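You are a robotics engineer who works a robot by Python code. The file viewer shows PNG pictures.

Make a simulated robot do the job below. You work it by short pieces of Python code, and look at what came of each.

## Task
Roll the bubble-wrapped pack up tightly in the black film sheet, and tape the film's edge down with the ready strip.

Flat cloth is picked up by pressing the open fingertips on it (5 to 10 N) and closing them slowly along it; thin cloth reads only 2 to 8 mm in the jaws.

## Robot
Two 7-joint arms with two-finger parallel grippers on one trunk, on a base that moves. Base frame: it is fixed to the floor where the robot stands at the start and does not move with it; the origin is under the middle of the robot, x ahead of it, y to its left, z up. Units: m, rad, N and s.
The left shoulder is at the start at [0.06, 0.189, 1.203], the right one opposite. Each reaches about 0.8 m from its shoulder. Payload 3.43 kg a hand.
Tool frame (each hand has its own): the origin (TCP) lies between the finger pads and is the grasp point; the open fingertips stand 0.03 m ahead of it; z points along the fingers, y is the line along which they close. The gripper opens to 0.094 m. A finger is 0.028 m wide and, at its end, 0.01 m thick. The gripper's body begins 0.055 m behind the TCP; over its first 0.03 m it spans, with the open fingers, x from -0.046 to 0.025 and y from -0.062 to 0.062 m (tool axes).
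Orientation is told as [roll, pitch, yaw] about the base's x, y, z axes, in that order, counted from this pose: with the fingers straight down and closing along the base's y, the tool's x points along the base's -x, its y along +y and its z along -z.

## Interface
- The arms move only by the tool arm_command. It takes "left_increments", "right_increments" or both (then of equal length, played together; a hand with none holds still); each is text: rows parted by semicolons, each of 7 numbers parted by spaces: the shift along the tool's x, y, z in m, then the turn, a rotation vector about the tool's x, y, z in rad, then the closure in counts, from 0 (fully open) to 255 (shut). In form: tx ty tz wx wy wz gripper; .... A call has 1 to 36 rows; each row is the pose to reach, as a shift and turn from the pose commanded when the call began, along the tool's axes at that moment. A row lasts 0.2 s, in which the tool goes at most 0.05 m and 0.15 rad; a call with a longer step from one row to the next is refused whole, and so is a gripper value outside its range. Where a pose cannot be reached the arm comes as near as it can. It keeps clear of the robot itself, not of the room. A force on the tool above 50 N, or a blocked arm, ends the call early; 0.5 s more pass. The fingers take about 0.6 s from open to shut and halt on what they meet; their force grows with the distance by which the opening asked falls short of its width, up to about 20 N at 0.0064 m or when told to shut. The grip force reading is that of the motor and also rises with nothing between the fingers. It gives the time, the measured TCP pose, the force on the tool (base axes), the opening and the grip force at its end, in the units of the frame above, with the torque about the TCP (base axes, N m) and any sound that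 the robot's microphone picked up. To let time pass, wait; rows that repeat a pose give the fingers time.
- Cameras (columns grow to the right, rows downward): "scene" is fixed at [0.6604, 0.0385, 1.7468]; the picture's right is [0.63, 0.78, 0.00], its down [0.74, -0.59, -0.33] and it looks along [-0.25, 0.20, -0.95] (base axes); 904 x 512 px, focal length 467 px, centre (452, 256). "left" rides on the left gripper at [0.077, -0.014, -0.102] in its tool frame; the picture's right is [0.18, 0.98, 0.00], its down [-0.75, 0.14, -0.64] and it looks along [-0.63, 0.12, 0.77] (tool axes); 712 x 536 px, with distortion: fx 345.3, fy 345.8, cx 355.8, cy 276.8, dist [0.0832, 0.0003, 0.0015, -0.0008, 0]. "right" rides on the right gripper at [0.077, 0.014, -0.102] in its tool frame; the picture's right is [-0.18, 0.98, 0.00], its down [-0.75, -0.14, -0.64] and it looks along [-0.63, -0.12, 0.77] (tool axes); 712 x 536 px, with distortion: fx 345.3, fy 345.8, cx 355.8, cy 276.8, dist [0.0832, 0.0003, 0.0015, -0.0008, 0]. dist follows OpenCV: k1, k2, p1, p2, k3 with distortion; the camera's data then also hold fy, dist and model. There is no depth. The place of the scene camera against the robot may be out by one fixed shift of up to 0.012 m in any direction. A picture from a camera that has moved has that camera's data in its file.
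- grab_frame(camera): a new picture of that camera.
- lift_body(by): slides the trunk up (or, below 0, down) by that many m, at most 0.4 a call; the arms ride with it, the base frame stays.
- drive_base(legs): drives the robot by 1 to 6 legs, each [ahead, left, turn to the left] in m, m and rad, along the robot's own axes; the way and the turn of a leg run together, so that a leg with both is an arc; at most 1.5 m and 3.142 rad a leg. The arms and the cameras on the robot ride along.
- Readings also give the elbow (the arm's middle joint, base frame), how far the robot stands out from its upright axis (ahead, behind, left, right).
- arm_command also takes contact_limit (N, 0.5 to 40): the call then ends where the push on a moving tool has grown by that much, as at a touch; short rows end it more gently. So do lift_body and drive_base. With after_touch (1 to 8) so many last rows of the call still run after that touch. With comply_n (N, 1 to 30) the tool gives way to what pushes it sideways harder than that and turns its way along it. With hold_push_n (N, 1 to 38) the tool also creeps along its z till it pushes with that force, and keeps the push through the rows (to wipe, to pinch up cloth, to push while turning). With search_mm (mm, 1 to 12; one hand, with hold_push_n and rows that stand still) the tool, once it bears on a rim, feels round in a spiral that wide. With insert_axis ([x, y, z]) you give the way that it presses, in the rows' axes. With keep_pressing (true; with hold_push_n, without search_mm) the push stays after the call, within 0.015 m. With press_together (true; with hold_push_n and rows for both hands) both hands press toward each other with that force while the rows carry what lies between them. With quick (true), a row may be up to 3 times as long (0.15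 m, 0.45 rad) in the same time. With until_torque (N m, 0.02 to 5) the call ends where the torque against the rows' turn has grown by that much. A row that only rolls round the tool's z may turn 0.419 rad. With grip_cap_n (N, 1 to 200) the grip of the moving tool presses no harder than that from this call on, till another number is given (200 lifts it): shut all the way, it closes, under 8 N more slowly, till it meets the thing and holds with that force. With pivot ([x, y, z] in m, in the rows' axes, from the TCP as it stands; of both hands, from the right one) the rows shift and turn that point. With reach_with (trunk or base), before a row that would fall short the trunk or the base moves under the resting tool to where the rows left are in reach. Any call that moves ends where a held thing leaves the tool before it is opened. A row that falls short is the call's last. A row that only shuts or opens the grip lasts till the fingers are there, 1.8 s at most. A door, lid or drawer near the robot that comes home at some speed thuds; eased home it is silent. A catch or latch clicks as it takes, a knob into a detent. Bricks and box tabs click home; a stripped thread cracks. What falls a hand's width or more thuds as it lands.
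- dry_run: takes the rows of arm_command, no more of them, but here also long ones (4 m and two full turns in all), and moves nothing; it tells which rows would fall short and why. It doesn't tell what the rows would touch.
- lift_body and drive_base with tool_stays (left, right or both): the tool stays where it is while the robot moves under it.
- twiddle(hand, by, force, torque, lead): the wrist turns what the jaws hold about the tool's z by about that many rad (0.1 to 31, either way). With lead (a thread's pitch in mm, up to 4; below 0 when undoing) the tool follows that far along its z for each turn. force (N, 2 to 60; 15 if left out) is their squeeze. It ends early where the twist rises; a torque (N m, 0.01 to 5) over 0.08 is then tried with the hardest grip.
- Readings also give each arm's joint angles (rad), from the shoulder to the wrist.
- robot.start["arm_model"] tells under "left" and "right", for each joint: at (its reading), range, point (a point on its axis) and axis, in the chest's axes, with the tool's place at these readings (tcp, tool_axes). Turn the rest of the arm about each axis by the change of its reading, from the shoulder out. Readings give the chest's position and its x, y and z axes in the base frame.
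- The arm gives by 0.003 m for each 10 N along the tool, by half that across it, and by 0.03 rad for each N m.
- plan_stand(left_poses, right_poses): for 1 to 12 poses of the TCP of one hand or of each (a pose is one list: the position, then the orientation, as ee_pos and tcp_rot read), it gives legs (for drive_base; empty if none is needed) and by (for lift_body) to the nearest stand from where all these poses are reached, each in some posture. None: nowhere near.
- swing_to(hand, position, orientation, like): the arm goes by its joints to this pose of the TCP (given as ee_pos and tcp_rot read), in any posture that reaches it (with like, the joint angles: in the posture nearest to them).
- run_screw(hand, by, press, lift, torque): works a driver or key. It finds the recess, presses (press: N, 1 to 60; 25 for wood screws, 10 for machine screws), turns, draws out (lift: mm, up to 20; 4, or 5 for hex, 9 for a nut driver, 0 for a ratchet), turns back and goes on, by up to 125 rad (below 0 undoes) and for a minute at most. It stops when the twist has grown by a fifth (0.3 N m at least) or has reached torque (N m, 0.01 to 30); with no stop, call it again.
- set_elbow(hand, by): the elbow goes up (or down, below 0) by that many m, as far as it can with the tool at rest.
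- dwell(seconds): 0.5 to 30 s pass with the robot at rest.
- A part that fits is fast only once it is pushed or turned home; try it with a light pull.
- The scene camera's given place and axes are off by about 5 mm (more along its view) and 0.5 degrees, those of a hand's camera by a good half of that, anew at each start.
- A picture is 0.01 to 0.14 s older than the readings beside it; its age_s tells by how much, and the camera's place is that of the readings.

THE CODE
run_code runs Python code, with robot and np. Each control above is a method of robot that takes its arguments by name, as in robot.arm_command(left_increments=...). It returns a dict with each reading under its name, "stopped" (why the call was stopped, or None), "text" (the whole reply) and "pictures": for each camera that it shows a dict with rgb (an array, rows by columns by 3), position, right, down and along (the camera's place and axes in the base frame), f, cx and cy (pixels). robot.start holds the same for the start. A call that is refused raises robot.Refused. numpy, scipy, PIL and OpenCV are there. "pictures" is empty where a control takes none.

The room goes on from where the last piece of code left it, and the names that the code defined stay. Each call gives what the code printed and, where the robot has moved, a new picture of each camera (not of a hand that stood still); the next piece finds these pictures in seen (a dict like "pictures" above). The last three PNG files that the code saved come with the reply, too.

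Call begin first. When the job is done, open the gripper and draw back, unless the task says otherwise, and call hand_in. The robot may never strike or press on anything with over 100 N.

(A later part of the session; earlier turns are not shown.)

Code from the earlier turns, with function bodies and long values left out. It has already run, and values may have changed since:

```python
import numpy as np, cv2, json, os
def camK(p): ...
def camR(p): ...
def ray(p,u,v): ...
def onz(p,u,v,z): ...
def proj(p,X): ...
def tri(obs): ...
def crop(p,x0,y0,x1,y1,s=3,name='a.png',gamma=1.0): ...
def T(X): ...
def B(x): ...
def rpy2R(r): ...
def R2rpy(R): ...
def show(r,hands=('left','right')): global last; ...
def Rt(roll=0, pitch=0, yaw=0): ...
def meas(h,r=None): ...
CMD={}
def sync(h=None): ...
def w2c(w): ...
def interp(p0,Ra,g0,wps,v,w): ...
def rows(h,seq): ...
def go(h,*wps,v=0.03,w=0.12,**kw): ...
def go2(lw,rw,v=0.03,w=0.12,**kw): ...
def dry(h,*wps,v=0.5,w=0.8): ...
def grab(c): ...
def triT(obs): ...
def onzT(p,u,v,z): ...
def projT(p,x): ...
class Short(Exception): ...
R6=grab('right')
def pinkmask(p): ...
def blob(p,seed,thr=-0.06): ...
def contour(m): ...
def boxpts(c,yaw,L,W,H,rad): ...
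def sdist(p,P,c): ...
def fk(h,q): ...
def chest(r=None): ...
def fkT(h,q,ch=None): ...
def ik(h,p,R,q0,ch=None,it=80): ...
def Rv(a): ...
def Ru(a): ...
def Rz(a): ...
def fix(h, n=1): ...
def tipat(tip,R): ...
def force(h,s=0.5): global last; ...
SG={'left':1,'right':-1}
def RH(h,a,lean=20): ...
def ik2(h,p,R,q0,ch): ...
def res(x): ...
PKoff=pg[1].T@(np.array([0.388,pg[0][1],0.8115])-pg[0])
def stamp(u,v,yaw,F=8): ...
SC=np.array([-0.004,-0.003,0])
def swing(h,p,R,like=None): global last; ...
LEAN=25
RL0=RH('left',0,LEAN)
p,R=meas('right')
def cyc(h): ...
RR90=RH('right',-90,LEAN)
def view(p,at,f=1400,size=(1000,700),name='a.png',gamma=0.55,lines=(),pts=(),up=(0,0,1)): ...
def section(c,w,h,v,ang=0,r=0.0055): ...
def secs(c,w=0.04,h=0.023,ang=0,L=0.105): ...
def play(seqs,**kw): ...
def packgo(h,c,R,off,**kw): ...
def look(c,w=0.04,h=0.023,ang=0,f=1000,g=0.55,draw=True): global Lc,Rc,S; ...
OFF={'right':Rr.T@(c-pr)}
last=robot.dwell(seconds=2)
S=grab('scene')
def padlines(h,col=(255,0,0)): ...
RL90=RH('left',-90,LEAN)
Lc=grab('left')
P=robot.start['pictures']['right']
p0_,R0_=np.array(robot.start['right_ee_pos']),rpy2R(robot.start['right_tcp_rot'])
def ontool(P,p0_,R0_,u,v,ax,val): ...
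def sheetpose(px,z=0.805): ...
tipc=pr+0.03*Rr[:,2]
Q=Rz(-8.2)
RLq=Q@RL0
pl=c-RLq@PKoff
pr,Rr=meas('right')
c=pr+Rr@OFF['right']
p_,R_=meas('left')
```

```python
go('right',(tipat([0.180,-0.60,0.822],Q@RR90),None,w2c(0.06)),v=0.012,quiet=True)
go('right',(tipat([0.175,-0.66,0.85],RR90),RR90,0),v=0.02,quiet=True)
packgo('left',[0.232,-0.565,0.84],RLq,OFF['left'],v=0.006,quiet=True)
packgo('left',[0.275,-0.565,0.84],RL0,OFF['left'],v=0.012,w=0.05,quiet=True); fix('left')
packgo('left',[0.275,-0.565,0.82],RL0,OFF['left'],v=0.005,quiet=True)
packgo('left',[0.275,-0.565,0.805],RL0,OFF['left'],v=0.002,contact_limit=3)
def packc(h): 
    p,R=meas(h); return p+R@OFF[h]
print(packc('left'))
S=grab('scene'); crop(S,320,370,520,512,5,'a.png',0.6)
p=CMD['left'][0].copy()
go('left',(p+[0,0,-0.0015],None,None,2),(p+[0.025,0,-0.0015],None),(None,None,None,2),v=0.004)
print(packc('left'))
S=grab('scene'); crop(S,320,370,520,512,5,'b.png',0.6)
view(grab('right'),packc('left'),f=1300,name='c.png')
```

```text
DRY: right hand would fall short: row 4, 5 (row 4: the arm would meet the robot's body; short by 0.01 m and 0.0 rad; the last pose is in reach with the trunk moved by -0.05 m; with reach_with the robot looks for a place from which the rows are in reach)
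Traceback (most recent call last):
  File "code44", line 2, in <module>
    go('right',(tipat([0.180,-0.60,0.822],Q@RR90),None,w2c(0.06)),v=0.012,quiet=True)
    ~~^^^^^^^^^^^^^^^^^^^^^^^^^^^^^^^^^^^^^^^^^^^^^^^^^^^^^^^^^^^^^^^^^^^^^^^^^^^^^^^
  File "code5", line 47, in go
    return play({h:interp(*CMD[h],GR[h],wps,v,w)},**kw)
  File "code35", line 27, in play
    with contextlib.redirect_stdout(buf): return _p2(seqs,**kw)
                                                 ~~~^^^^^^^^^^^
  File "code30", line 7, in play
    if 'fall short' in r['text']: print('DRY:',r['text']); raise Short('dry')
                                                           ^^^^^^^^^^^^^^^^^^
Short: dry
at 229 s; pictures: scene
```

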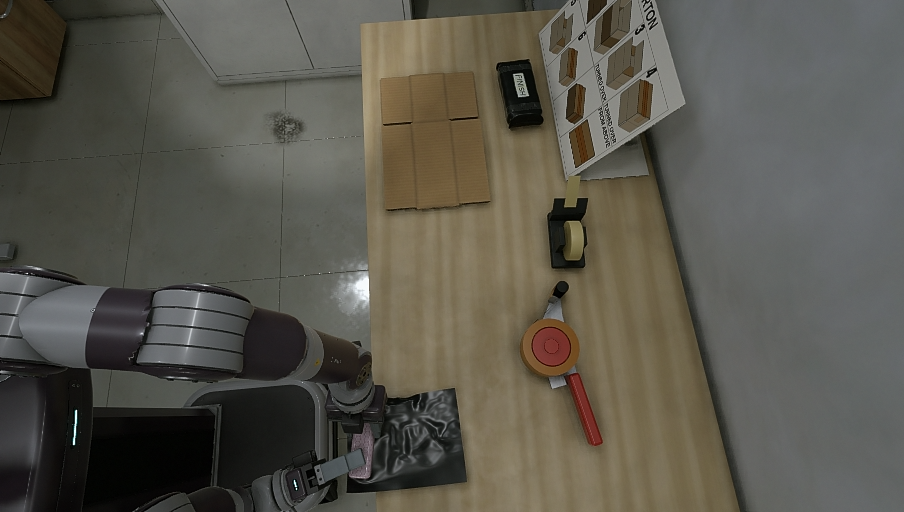

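```python
print(chest()[0], last['right_joint angles'])
last=robot.drive_base(legs=[[-0.04,0,0]],tool_stays='both'); sync(); show(last); print(chest()[0])
go('right',(tipat([0.182,-0.605,0.822],RR90),RR90,w2c(0.06)),v=0.012,w=0.04,quiet=True)
go('right',(tipat([0.175,-0.66,0.85],RR90),RR90,0),v=0.02,quiet=True)
packgo('left',[0.232,-0.565,0.84],RLq,OFF['left'],v=0.006,quiet=True)
packgo('left',[0.275,-0.565,0.84],RL0,OFF['left'],v=0.012,w=0.05,quiet=True); fix('left')
packgo('left',[0.275,-0.565,0.82],RL0,OFF['left'],v=0.005,quiet=True)
packgo('left',[0.275,-0.565,0.805],RL0,OFF['left'],v=0.002,contact_limit=3)
def packc(h): 
    p,R=meas(h); return p+R@OFF[h]
print(packc('left'))
S=grab('scene'); crop(S,320,370,520,512,5,'a.png',0.6)
p=CMD['left'][0].copy()
go('left',(p+[0,0,-0.0015],None,None,2),(p+[0.025,0,-0.0015],None),(None,None,None,2),v=0.004)
print(packc('left'))
S=grab('scene'); crop(S,320,370,520,512,5,'b.png',0.6)
view(grab('right'),packc('left'),f=1300,name='c.png')
```

```text
[-0.2204 -0.5659  1.283 ] [-0.567, 1.819, 0.707, 0.805, 0.278, -1.756, -1.525]
t=230.8 stop=None
 left T=[ 0.2323 -0.5247  0.849 ] z=[-0.06 -0.43 -0.9 ] F=[ 0.2 -0.3  0.3] w=0.0396 gf=19.0
 right T=[ 0.2041 -0.5883  0.8219] z=[0.96 0.29 0.  ] F=[-1.3  0.1 -0.3] w=0.0501 gf=0.0
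[-0.2618 -0.5658  1.2824]
  >>  | stopped in row 7 (left hand): touch
t=239.9 stop=stopped in row 7 (left hand): touch
 left T=[ 0.2778 -0.5261  0.84  ] z=[ 0.   -0.43 -0.9 ] F=[ 0.2  0.4 -0.2] w=0.0396 gf=19.5
[ 0.2779 -0.5664  0.8127]
t=242.2 stop=None
 left T=[ 0.3011 -0.5252  0.8392] z=[ 0.   -0.43 -0.91] F=[-0.3  1.   2.1] w=0.0396 gf=18.9
[ 0.3012 -0.5654  0.8118]
at 243 s; pictures: scene, right, left, a.png, b.png, c.png
```

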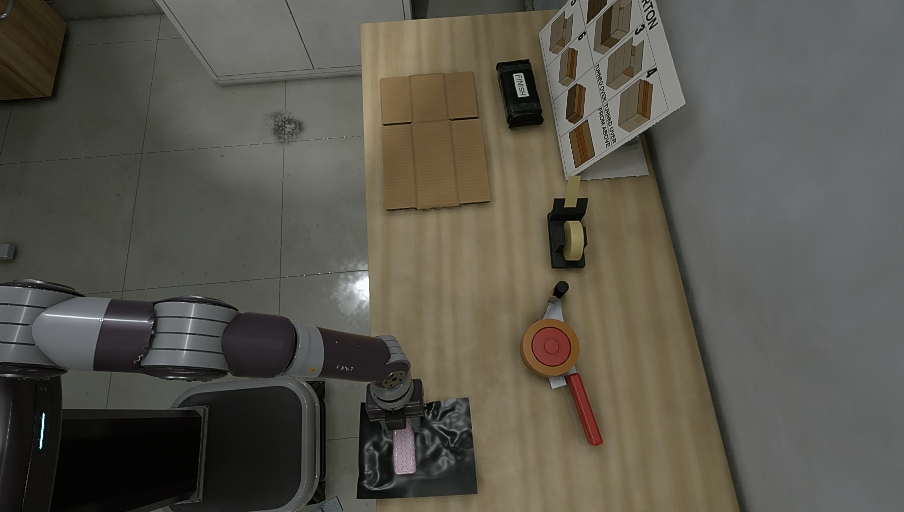

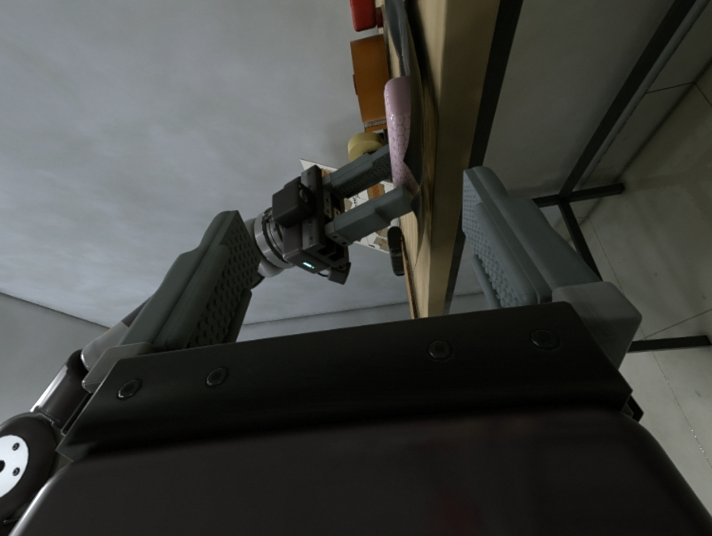

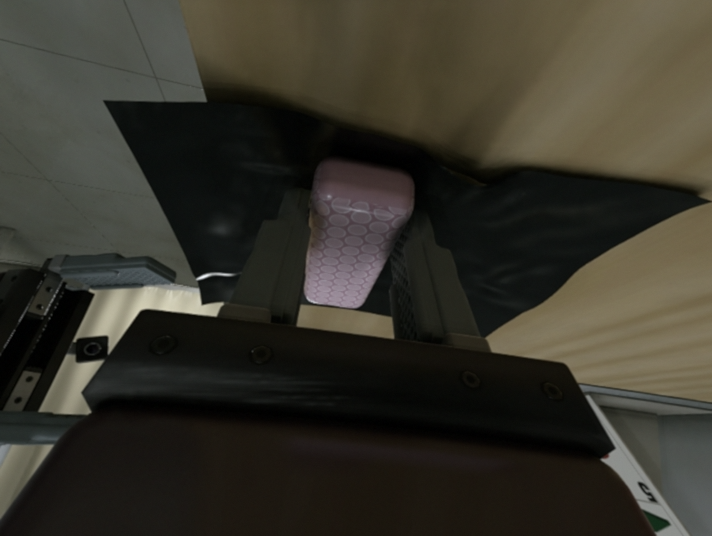

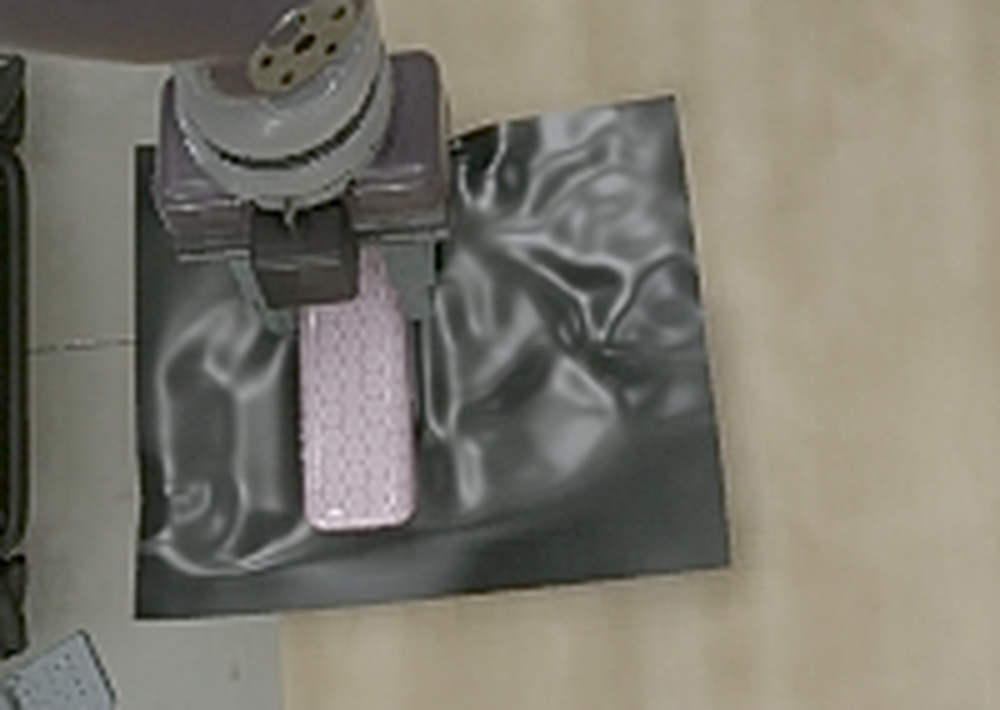

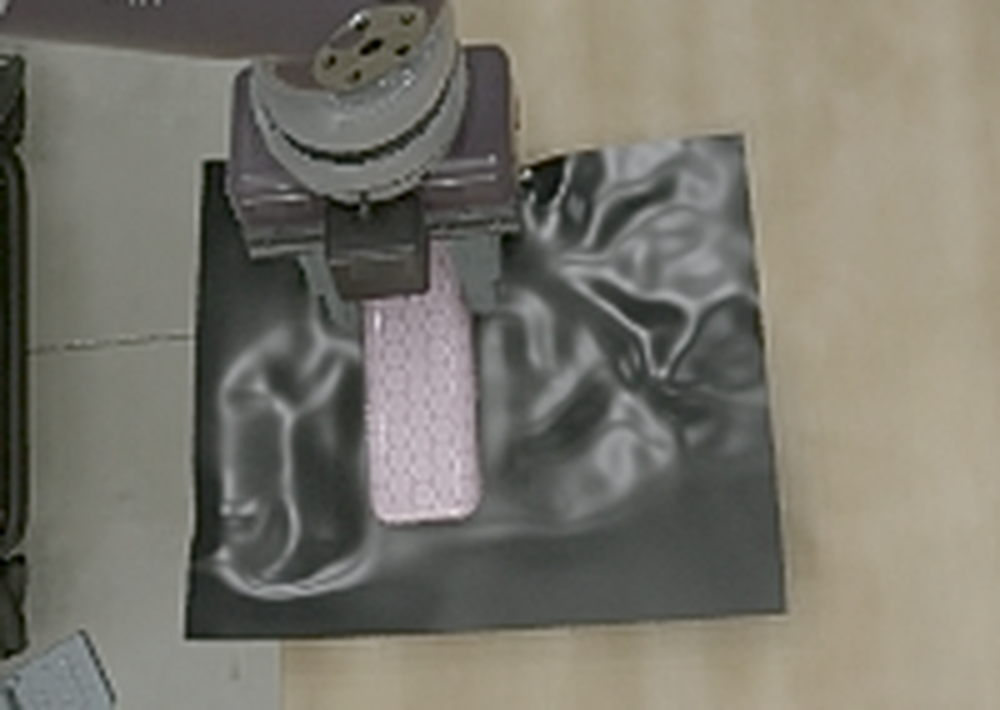

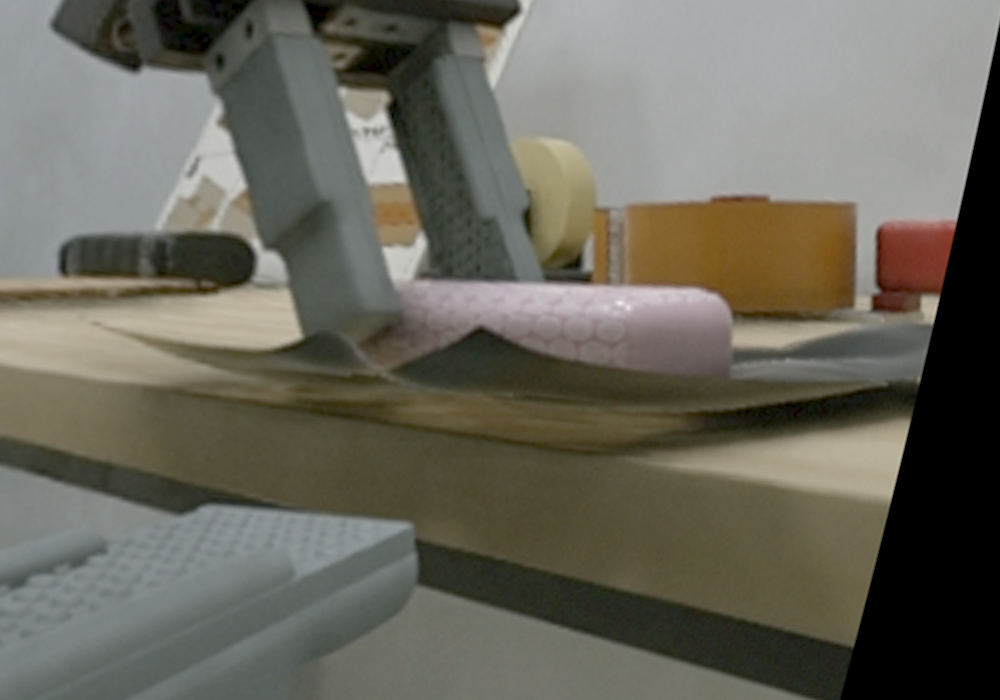

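```python
packgo('left',[0.30,-0.565,0.845],RL0,OFF['left'],v=0.006,quiet=True)
packgo('left',[0.245,-0.572,0.845],Rz(-3)@RL0,OFF['left'],v=0.012,quiet=True); fix('left')
c=packc('left'); print(c)
va,vb=look(c,draw=False)
```

```text
[ 0.2451 -0.5732  0.8448]
at 247 s; pictures: scene, left, a.png, b.png, c.png
```

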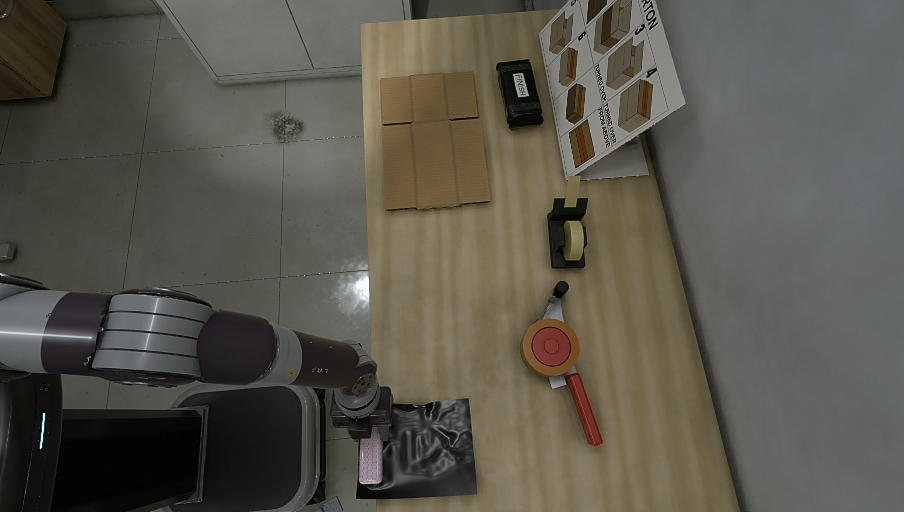

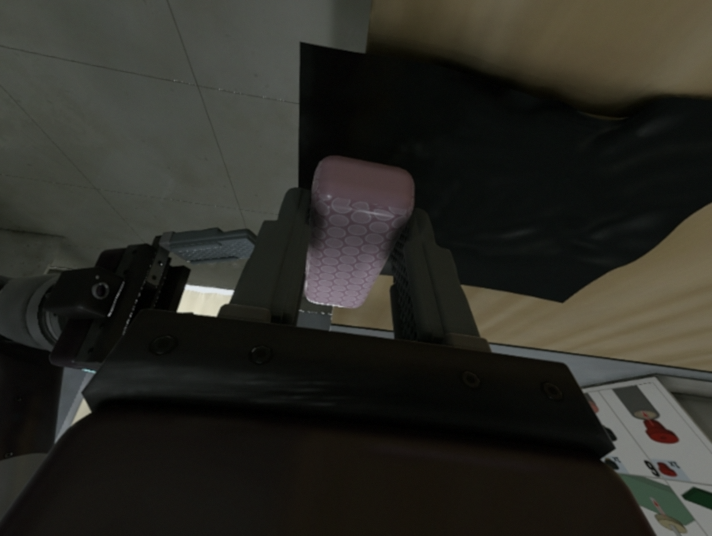

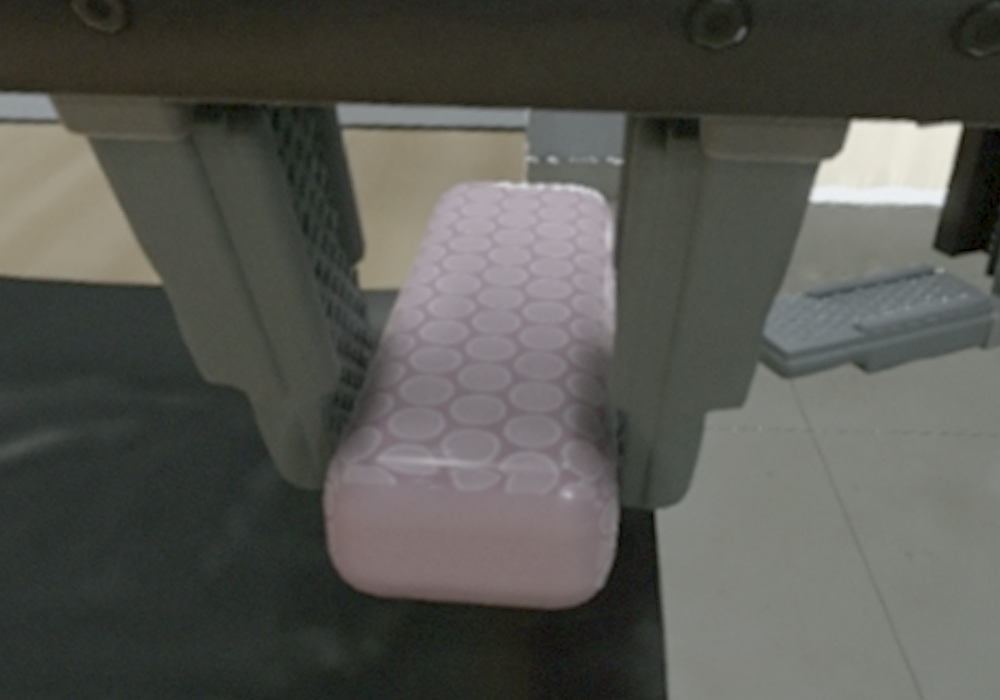

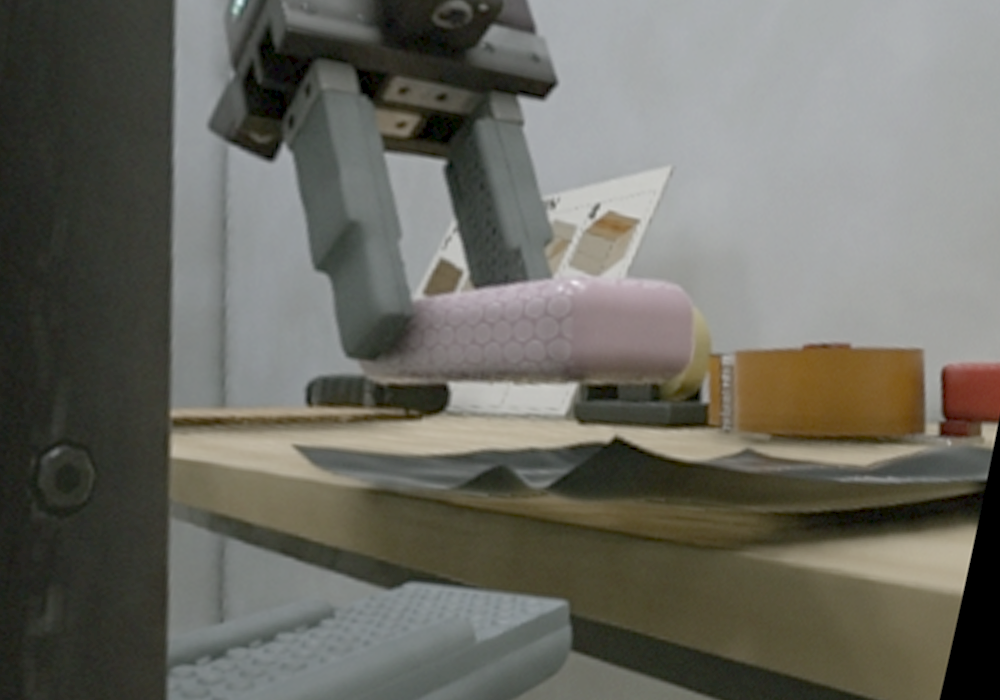

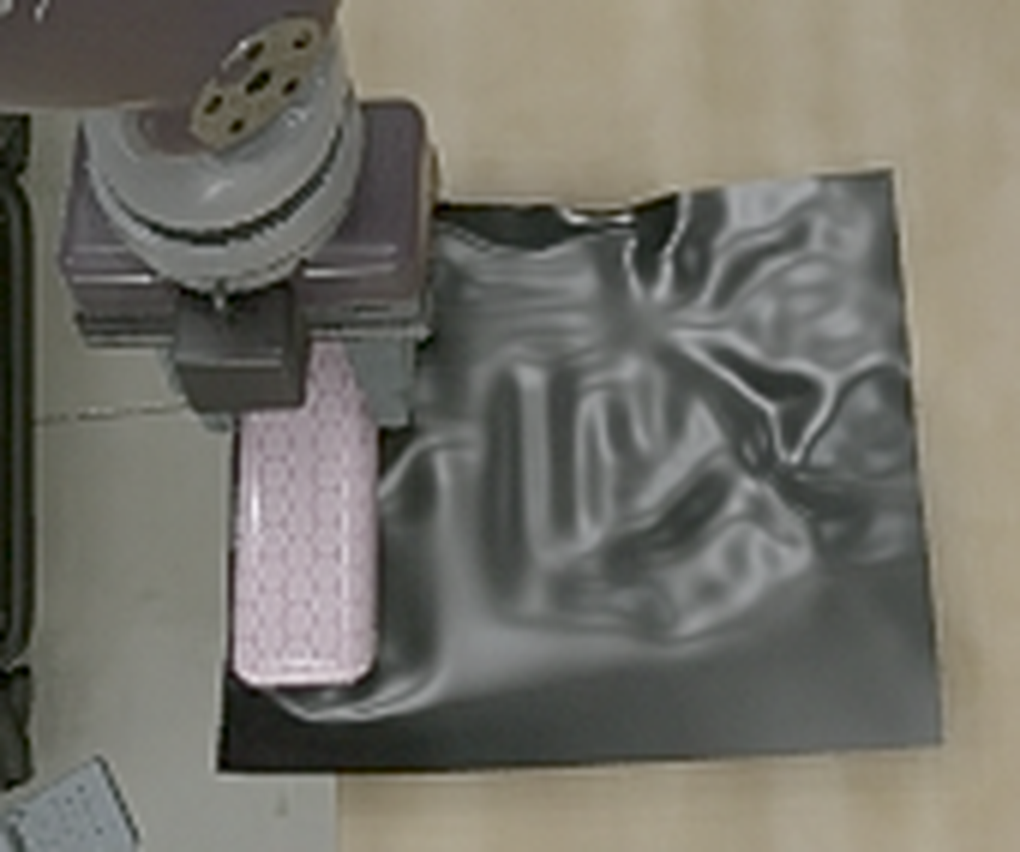

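```python
print('NL',triT([(Lc,300,42),(vb,294,446)]))
print('NR',triT([(S,356.3,498.5),(vb,617,436)]))
cs=sheetpose([(360.6,403),(468.5,398.3),(477,493.7),(356.3,498.5)],0.81)
print('pack right end in scene',onzT(S,370.5,484,0.85)+SC, c)
```

```text
NL (array([ 0.2214, -0.4943,  0.8166]), array([0.0011, 0.0011]))
NR (array([ 0.2208, -0.6467,  0.8257]), array([0.0013, 0.0013]))
[[ 0.2257 -0.4889  0.81  ]
 [ 0.4325 -0.4977  0.81  ]
 [ 0.432  -0.6632  0.81  ]
 [ 0.2147 -0.6527  0.81  ]] 
 yaw sides -2.6 near -3.9 far -0.1
pack right end in scene [ 0.2475 -0.6267  0.85  ] [ 0.2451 -0.5732  0.8448]
at 247 s; pictures: none, as the robot has not moved
```

```python
Q=Rz(-2.6)
packgo('left',[0.2435,-0.573,0.825],Q@RL0,OFF['left'],v=0.005,quiet=True); fix('left')
packgo('left',[0.2435,-0.573,0.806],Q@RL0,OFF['left'],v=0.002,contact_limit=2.5)
c=packc('left'); print(c)
Rq=Q@RR90; zc=c[2]-0.0005
go('right',(tipat([0.188,-0.615,zc],Rq),Rq,w2c(0.05)),v=0.02,quiet=True); fix('right')
go('right',(tipat([0.205,-0.590,zc],Rq),Rq),(tipat([min(c[0]-0.007,0.237),-0.587,zc],Rq),Rq),v=0.006,contact_limit=3)
va,vb=look(c,draw=False)
```

```text
>>  | stopped in row 9 (left hand): touch
t=251.2 stop=stopped in row 9 (left hand): touch
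 left T=[ 0.2448 -0.5349  0.8391] z=[-0.02 -0.43 -0.9 ] F=[-0.5  0.2 -0.1] w=0.0396 gf=19.5
[ 0.243  -0.5753  0.812 ]
t=256.1 stop=None
 right T=[ 0.2085 -0.5995  0.8112] z=[0.92 0.38 0.01] F=[ 0.1 -0.   0.7] w=0.0499 gf=0.0
at 256 s; pictures: scene, right, left, a.png, b.png, c.png
```

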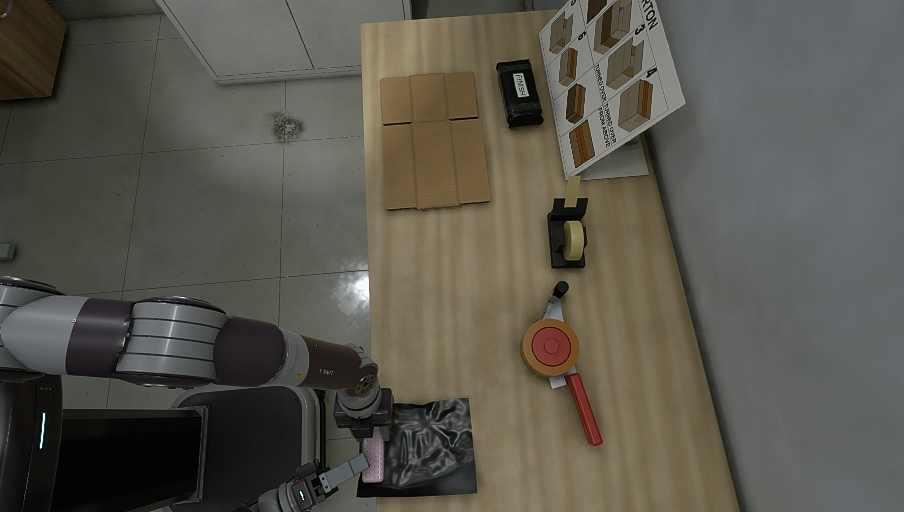

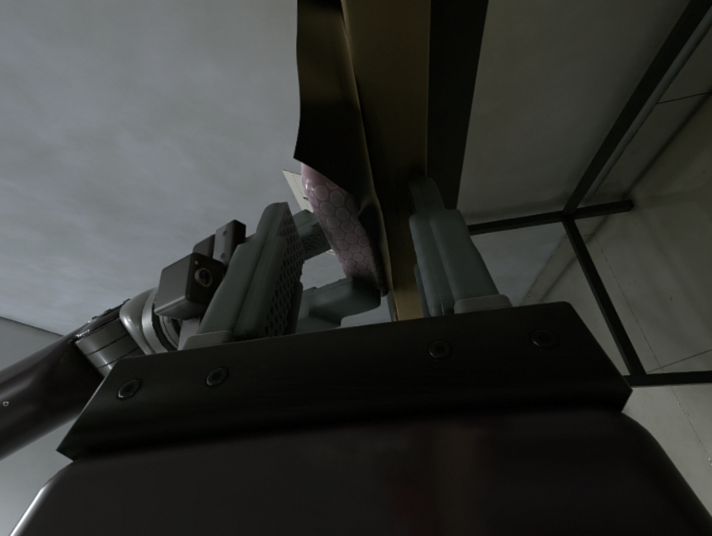

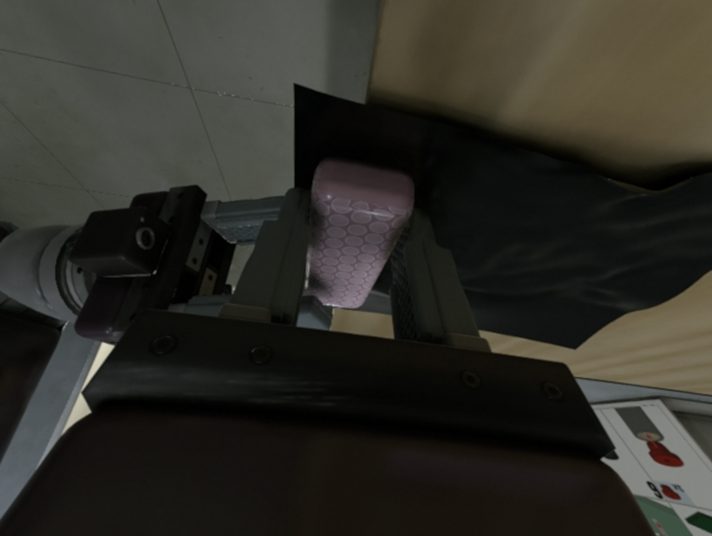

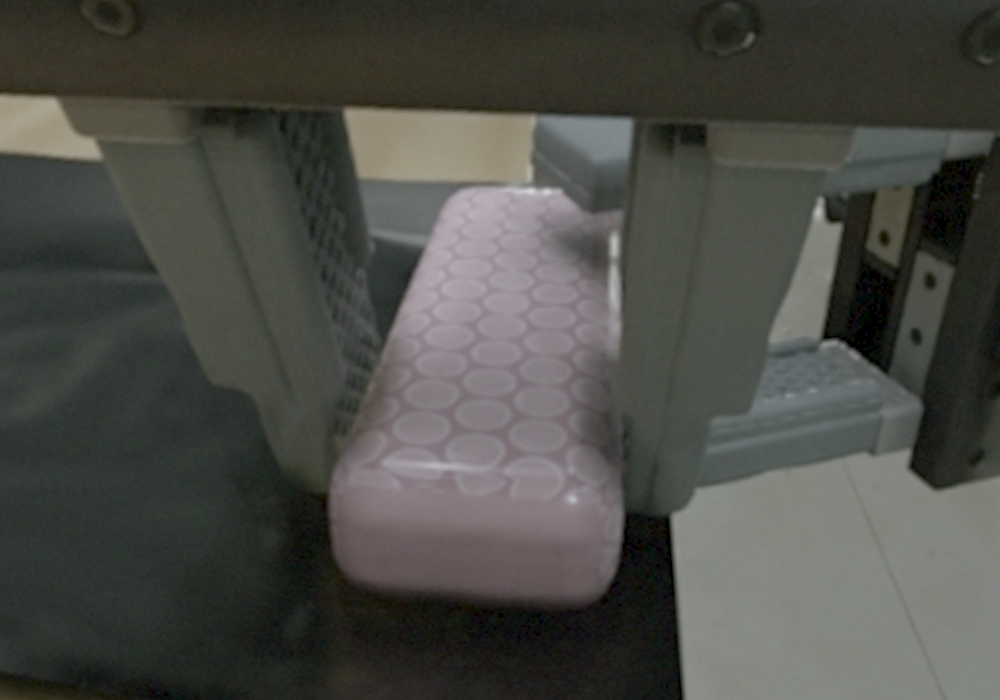

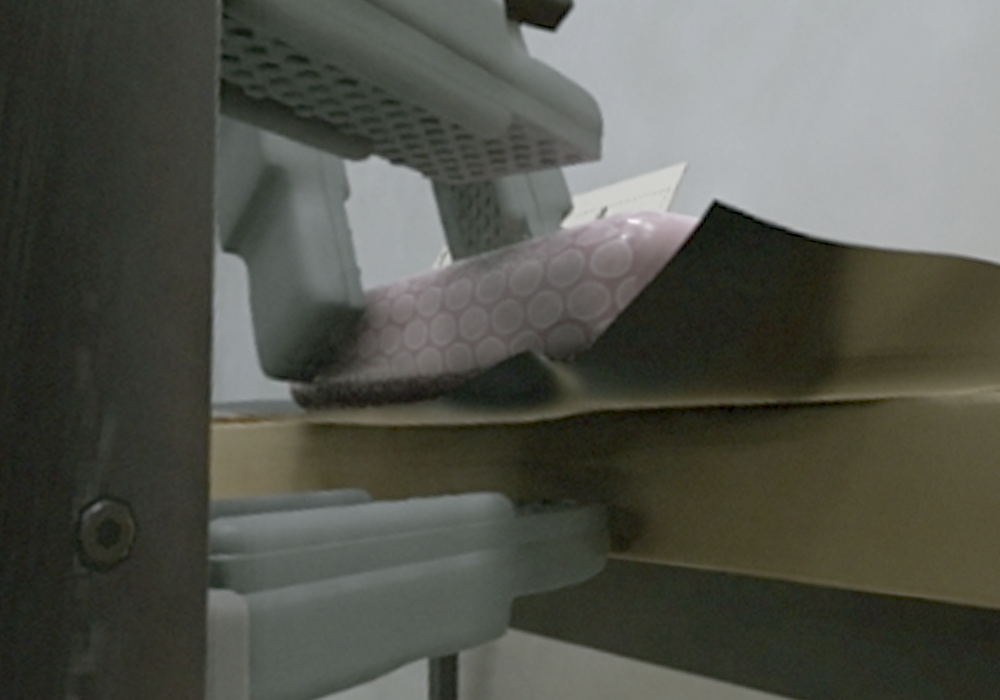

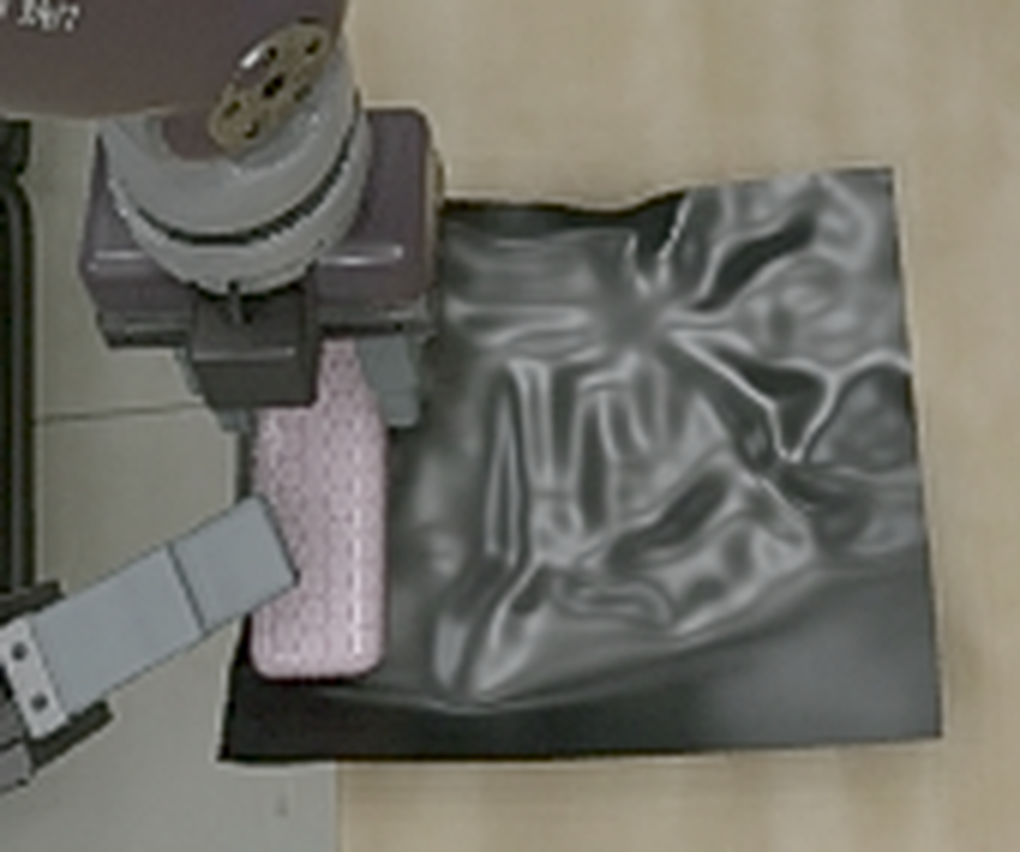

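```python
go('right',(None,None,w2c(0.032),5),(None,None,w2c(0.014),7),(None,None,None,3),grip_cap_n=12)
show(last,['left'])
c=packc('left'); pr,Rr=meas('right'); OFF['right']=Rr.T@(c-pr); print(c,OFF['right'])
va,vb=look(c,draw=False)
```

```text
t=273.8 stop=None
 right T=[ 0.208  -0.5996  0.8113] z=[0.92 0.39 0.  ] F=[-0.1  1.5  3.4] w=0.0252 gf=11.8
t=273.8 stop=None
 left T=[ 0.2448 -0.5346  0.839 ] z=[-0.01 -0.43 -0.9 ] F=[-0.2 -1.7  0.4] w=0.0396 gf=19.2
[ 0.2431 -0.5748  0.8117] [-0.0093 -0.0003  0.0419]
at 274 s; pictures: scene, right, a.png, b.png, c.png
```

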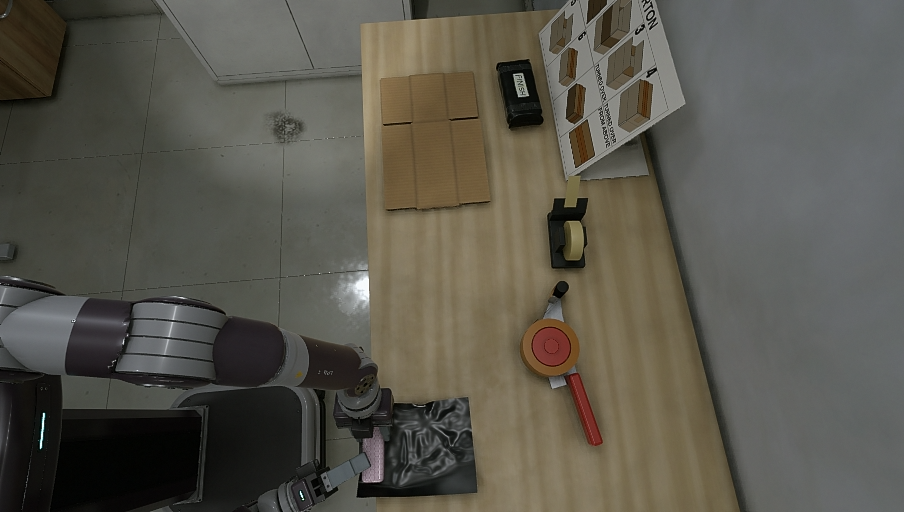

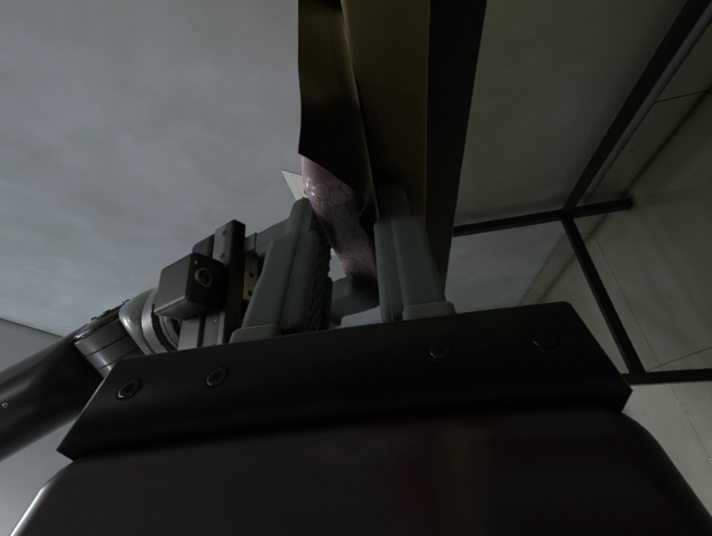

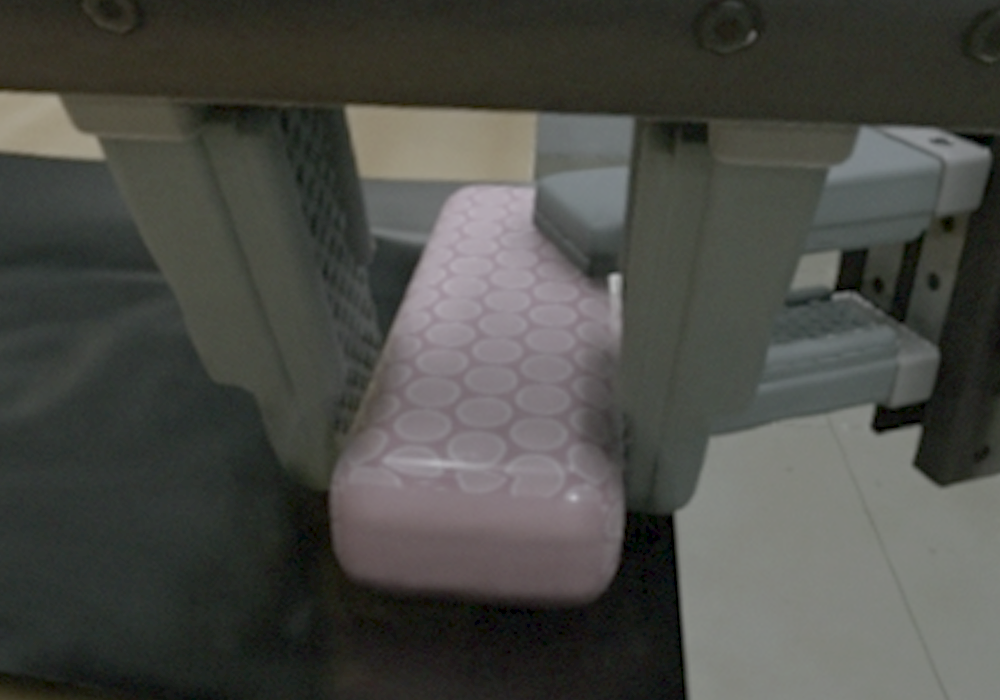

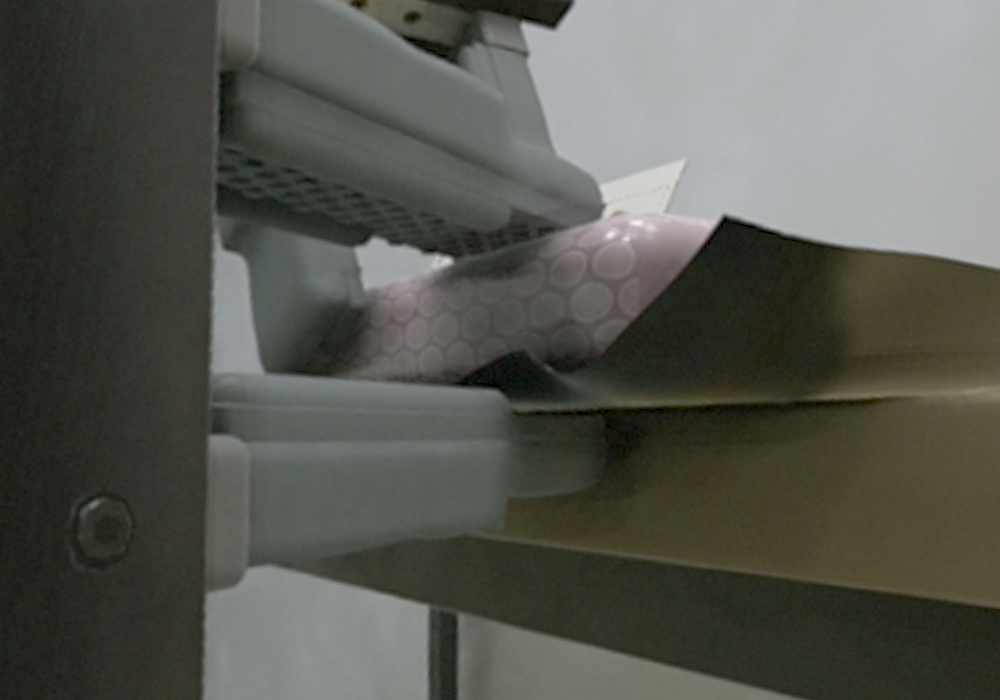

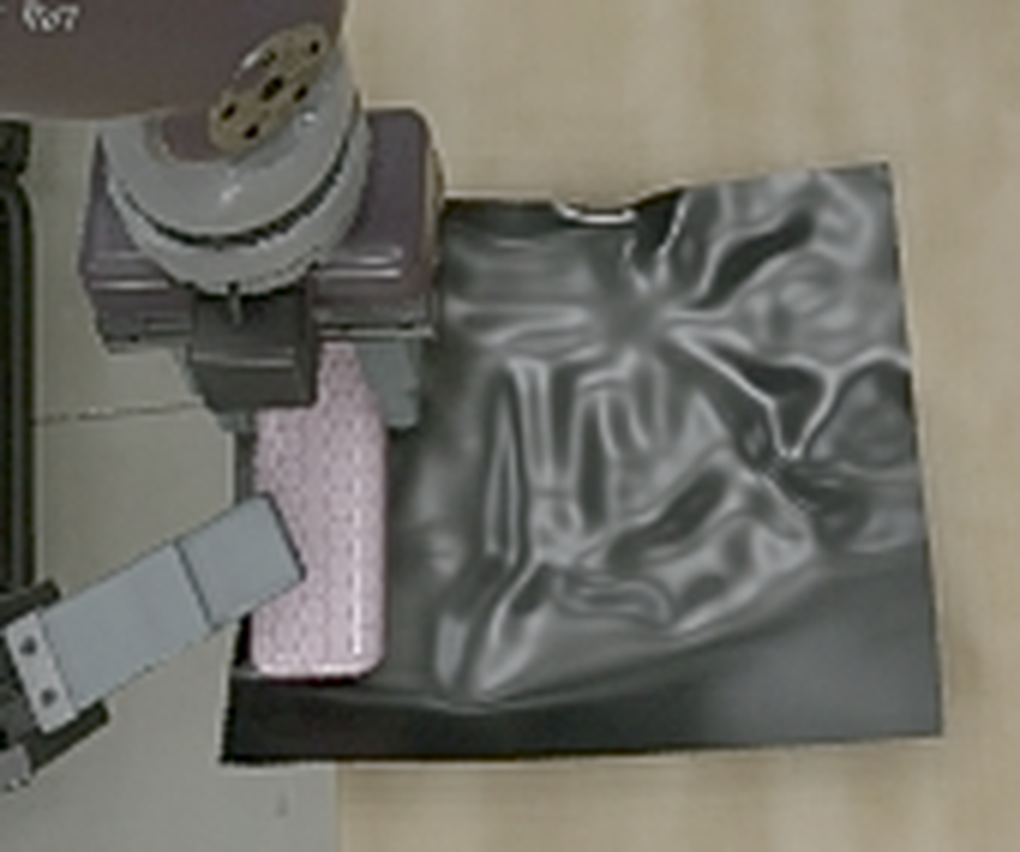

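```python
def release_up(h,wopen,Q=np.eye(3)):
    s=SG[h]
    go(h,(None,None,w2c(wopen),3),quiet=True,grip_cap_n=200)
    go(h,(CMD[h][0]+[0,s*0.012,0.032],None),v=0.01,quiet=True)
    go(h,(CMD[h][0]+[-0.01,s*0.04,0.01],None),v=0.02,quiet=True)
def to_level(h,v,zc,u,wopen,Q=np.eye(3)):
    s=SG[h]; R45=Q@RH(h,-45,LEAN); R90=Q@RH(h,-90,LEAN)
    go(h,(tipat([u+0.01,v+s*0.045,zc+0.06],R45),R45,w2c(wopen)),(tipat([u,v+s*0.025,zc],R90),R90),v=0.02,w=0.1,quiet=True); fix(h)
release_up('left',0.056)
c=packc('right'); print(c)
to_level('left',c[1]+0.024,c[2]-0.0003,0.19,0.05,Q)
Rq=Q@RL90
go('left',(tipat([0.205,c[1]+0.030,c[2]-0.0003],Rq),Rq),(tipat([0.2365,c[1]+0.024,c[2]-0.0003],Rq),Rq),v=0.006,contact_limit=3)
va,vb=look(c,draw=False)
```

```text
[ 0.2431 -0.5747  0.8118]
  >>  | stopped in row 11 (left hand): touch
t=287.1 stop=stopped in row 11 (left hand): touch
 left T=[ 0.21   -0.5357  0.8116] z=[ 0.89 -0.46 -0.  ] F=[-1.4 -1.   1. ] w=0.0505 gf=0.0
at 287 s; pictures: scene, left, a.png, b.png, c.png
```

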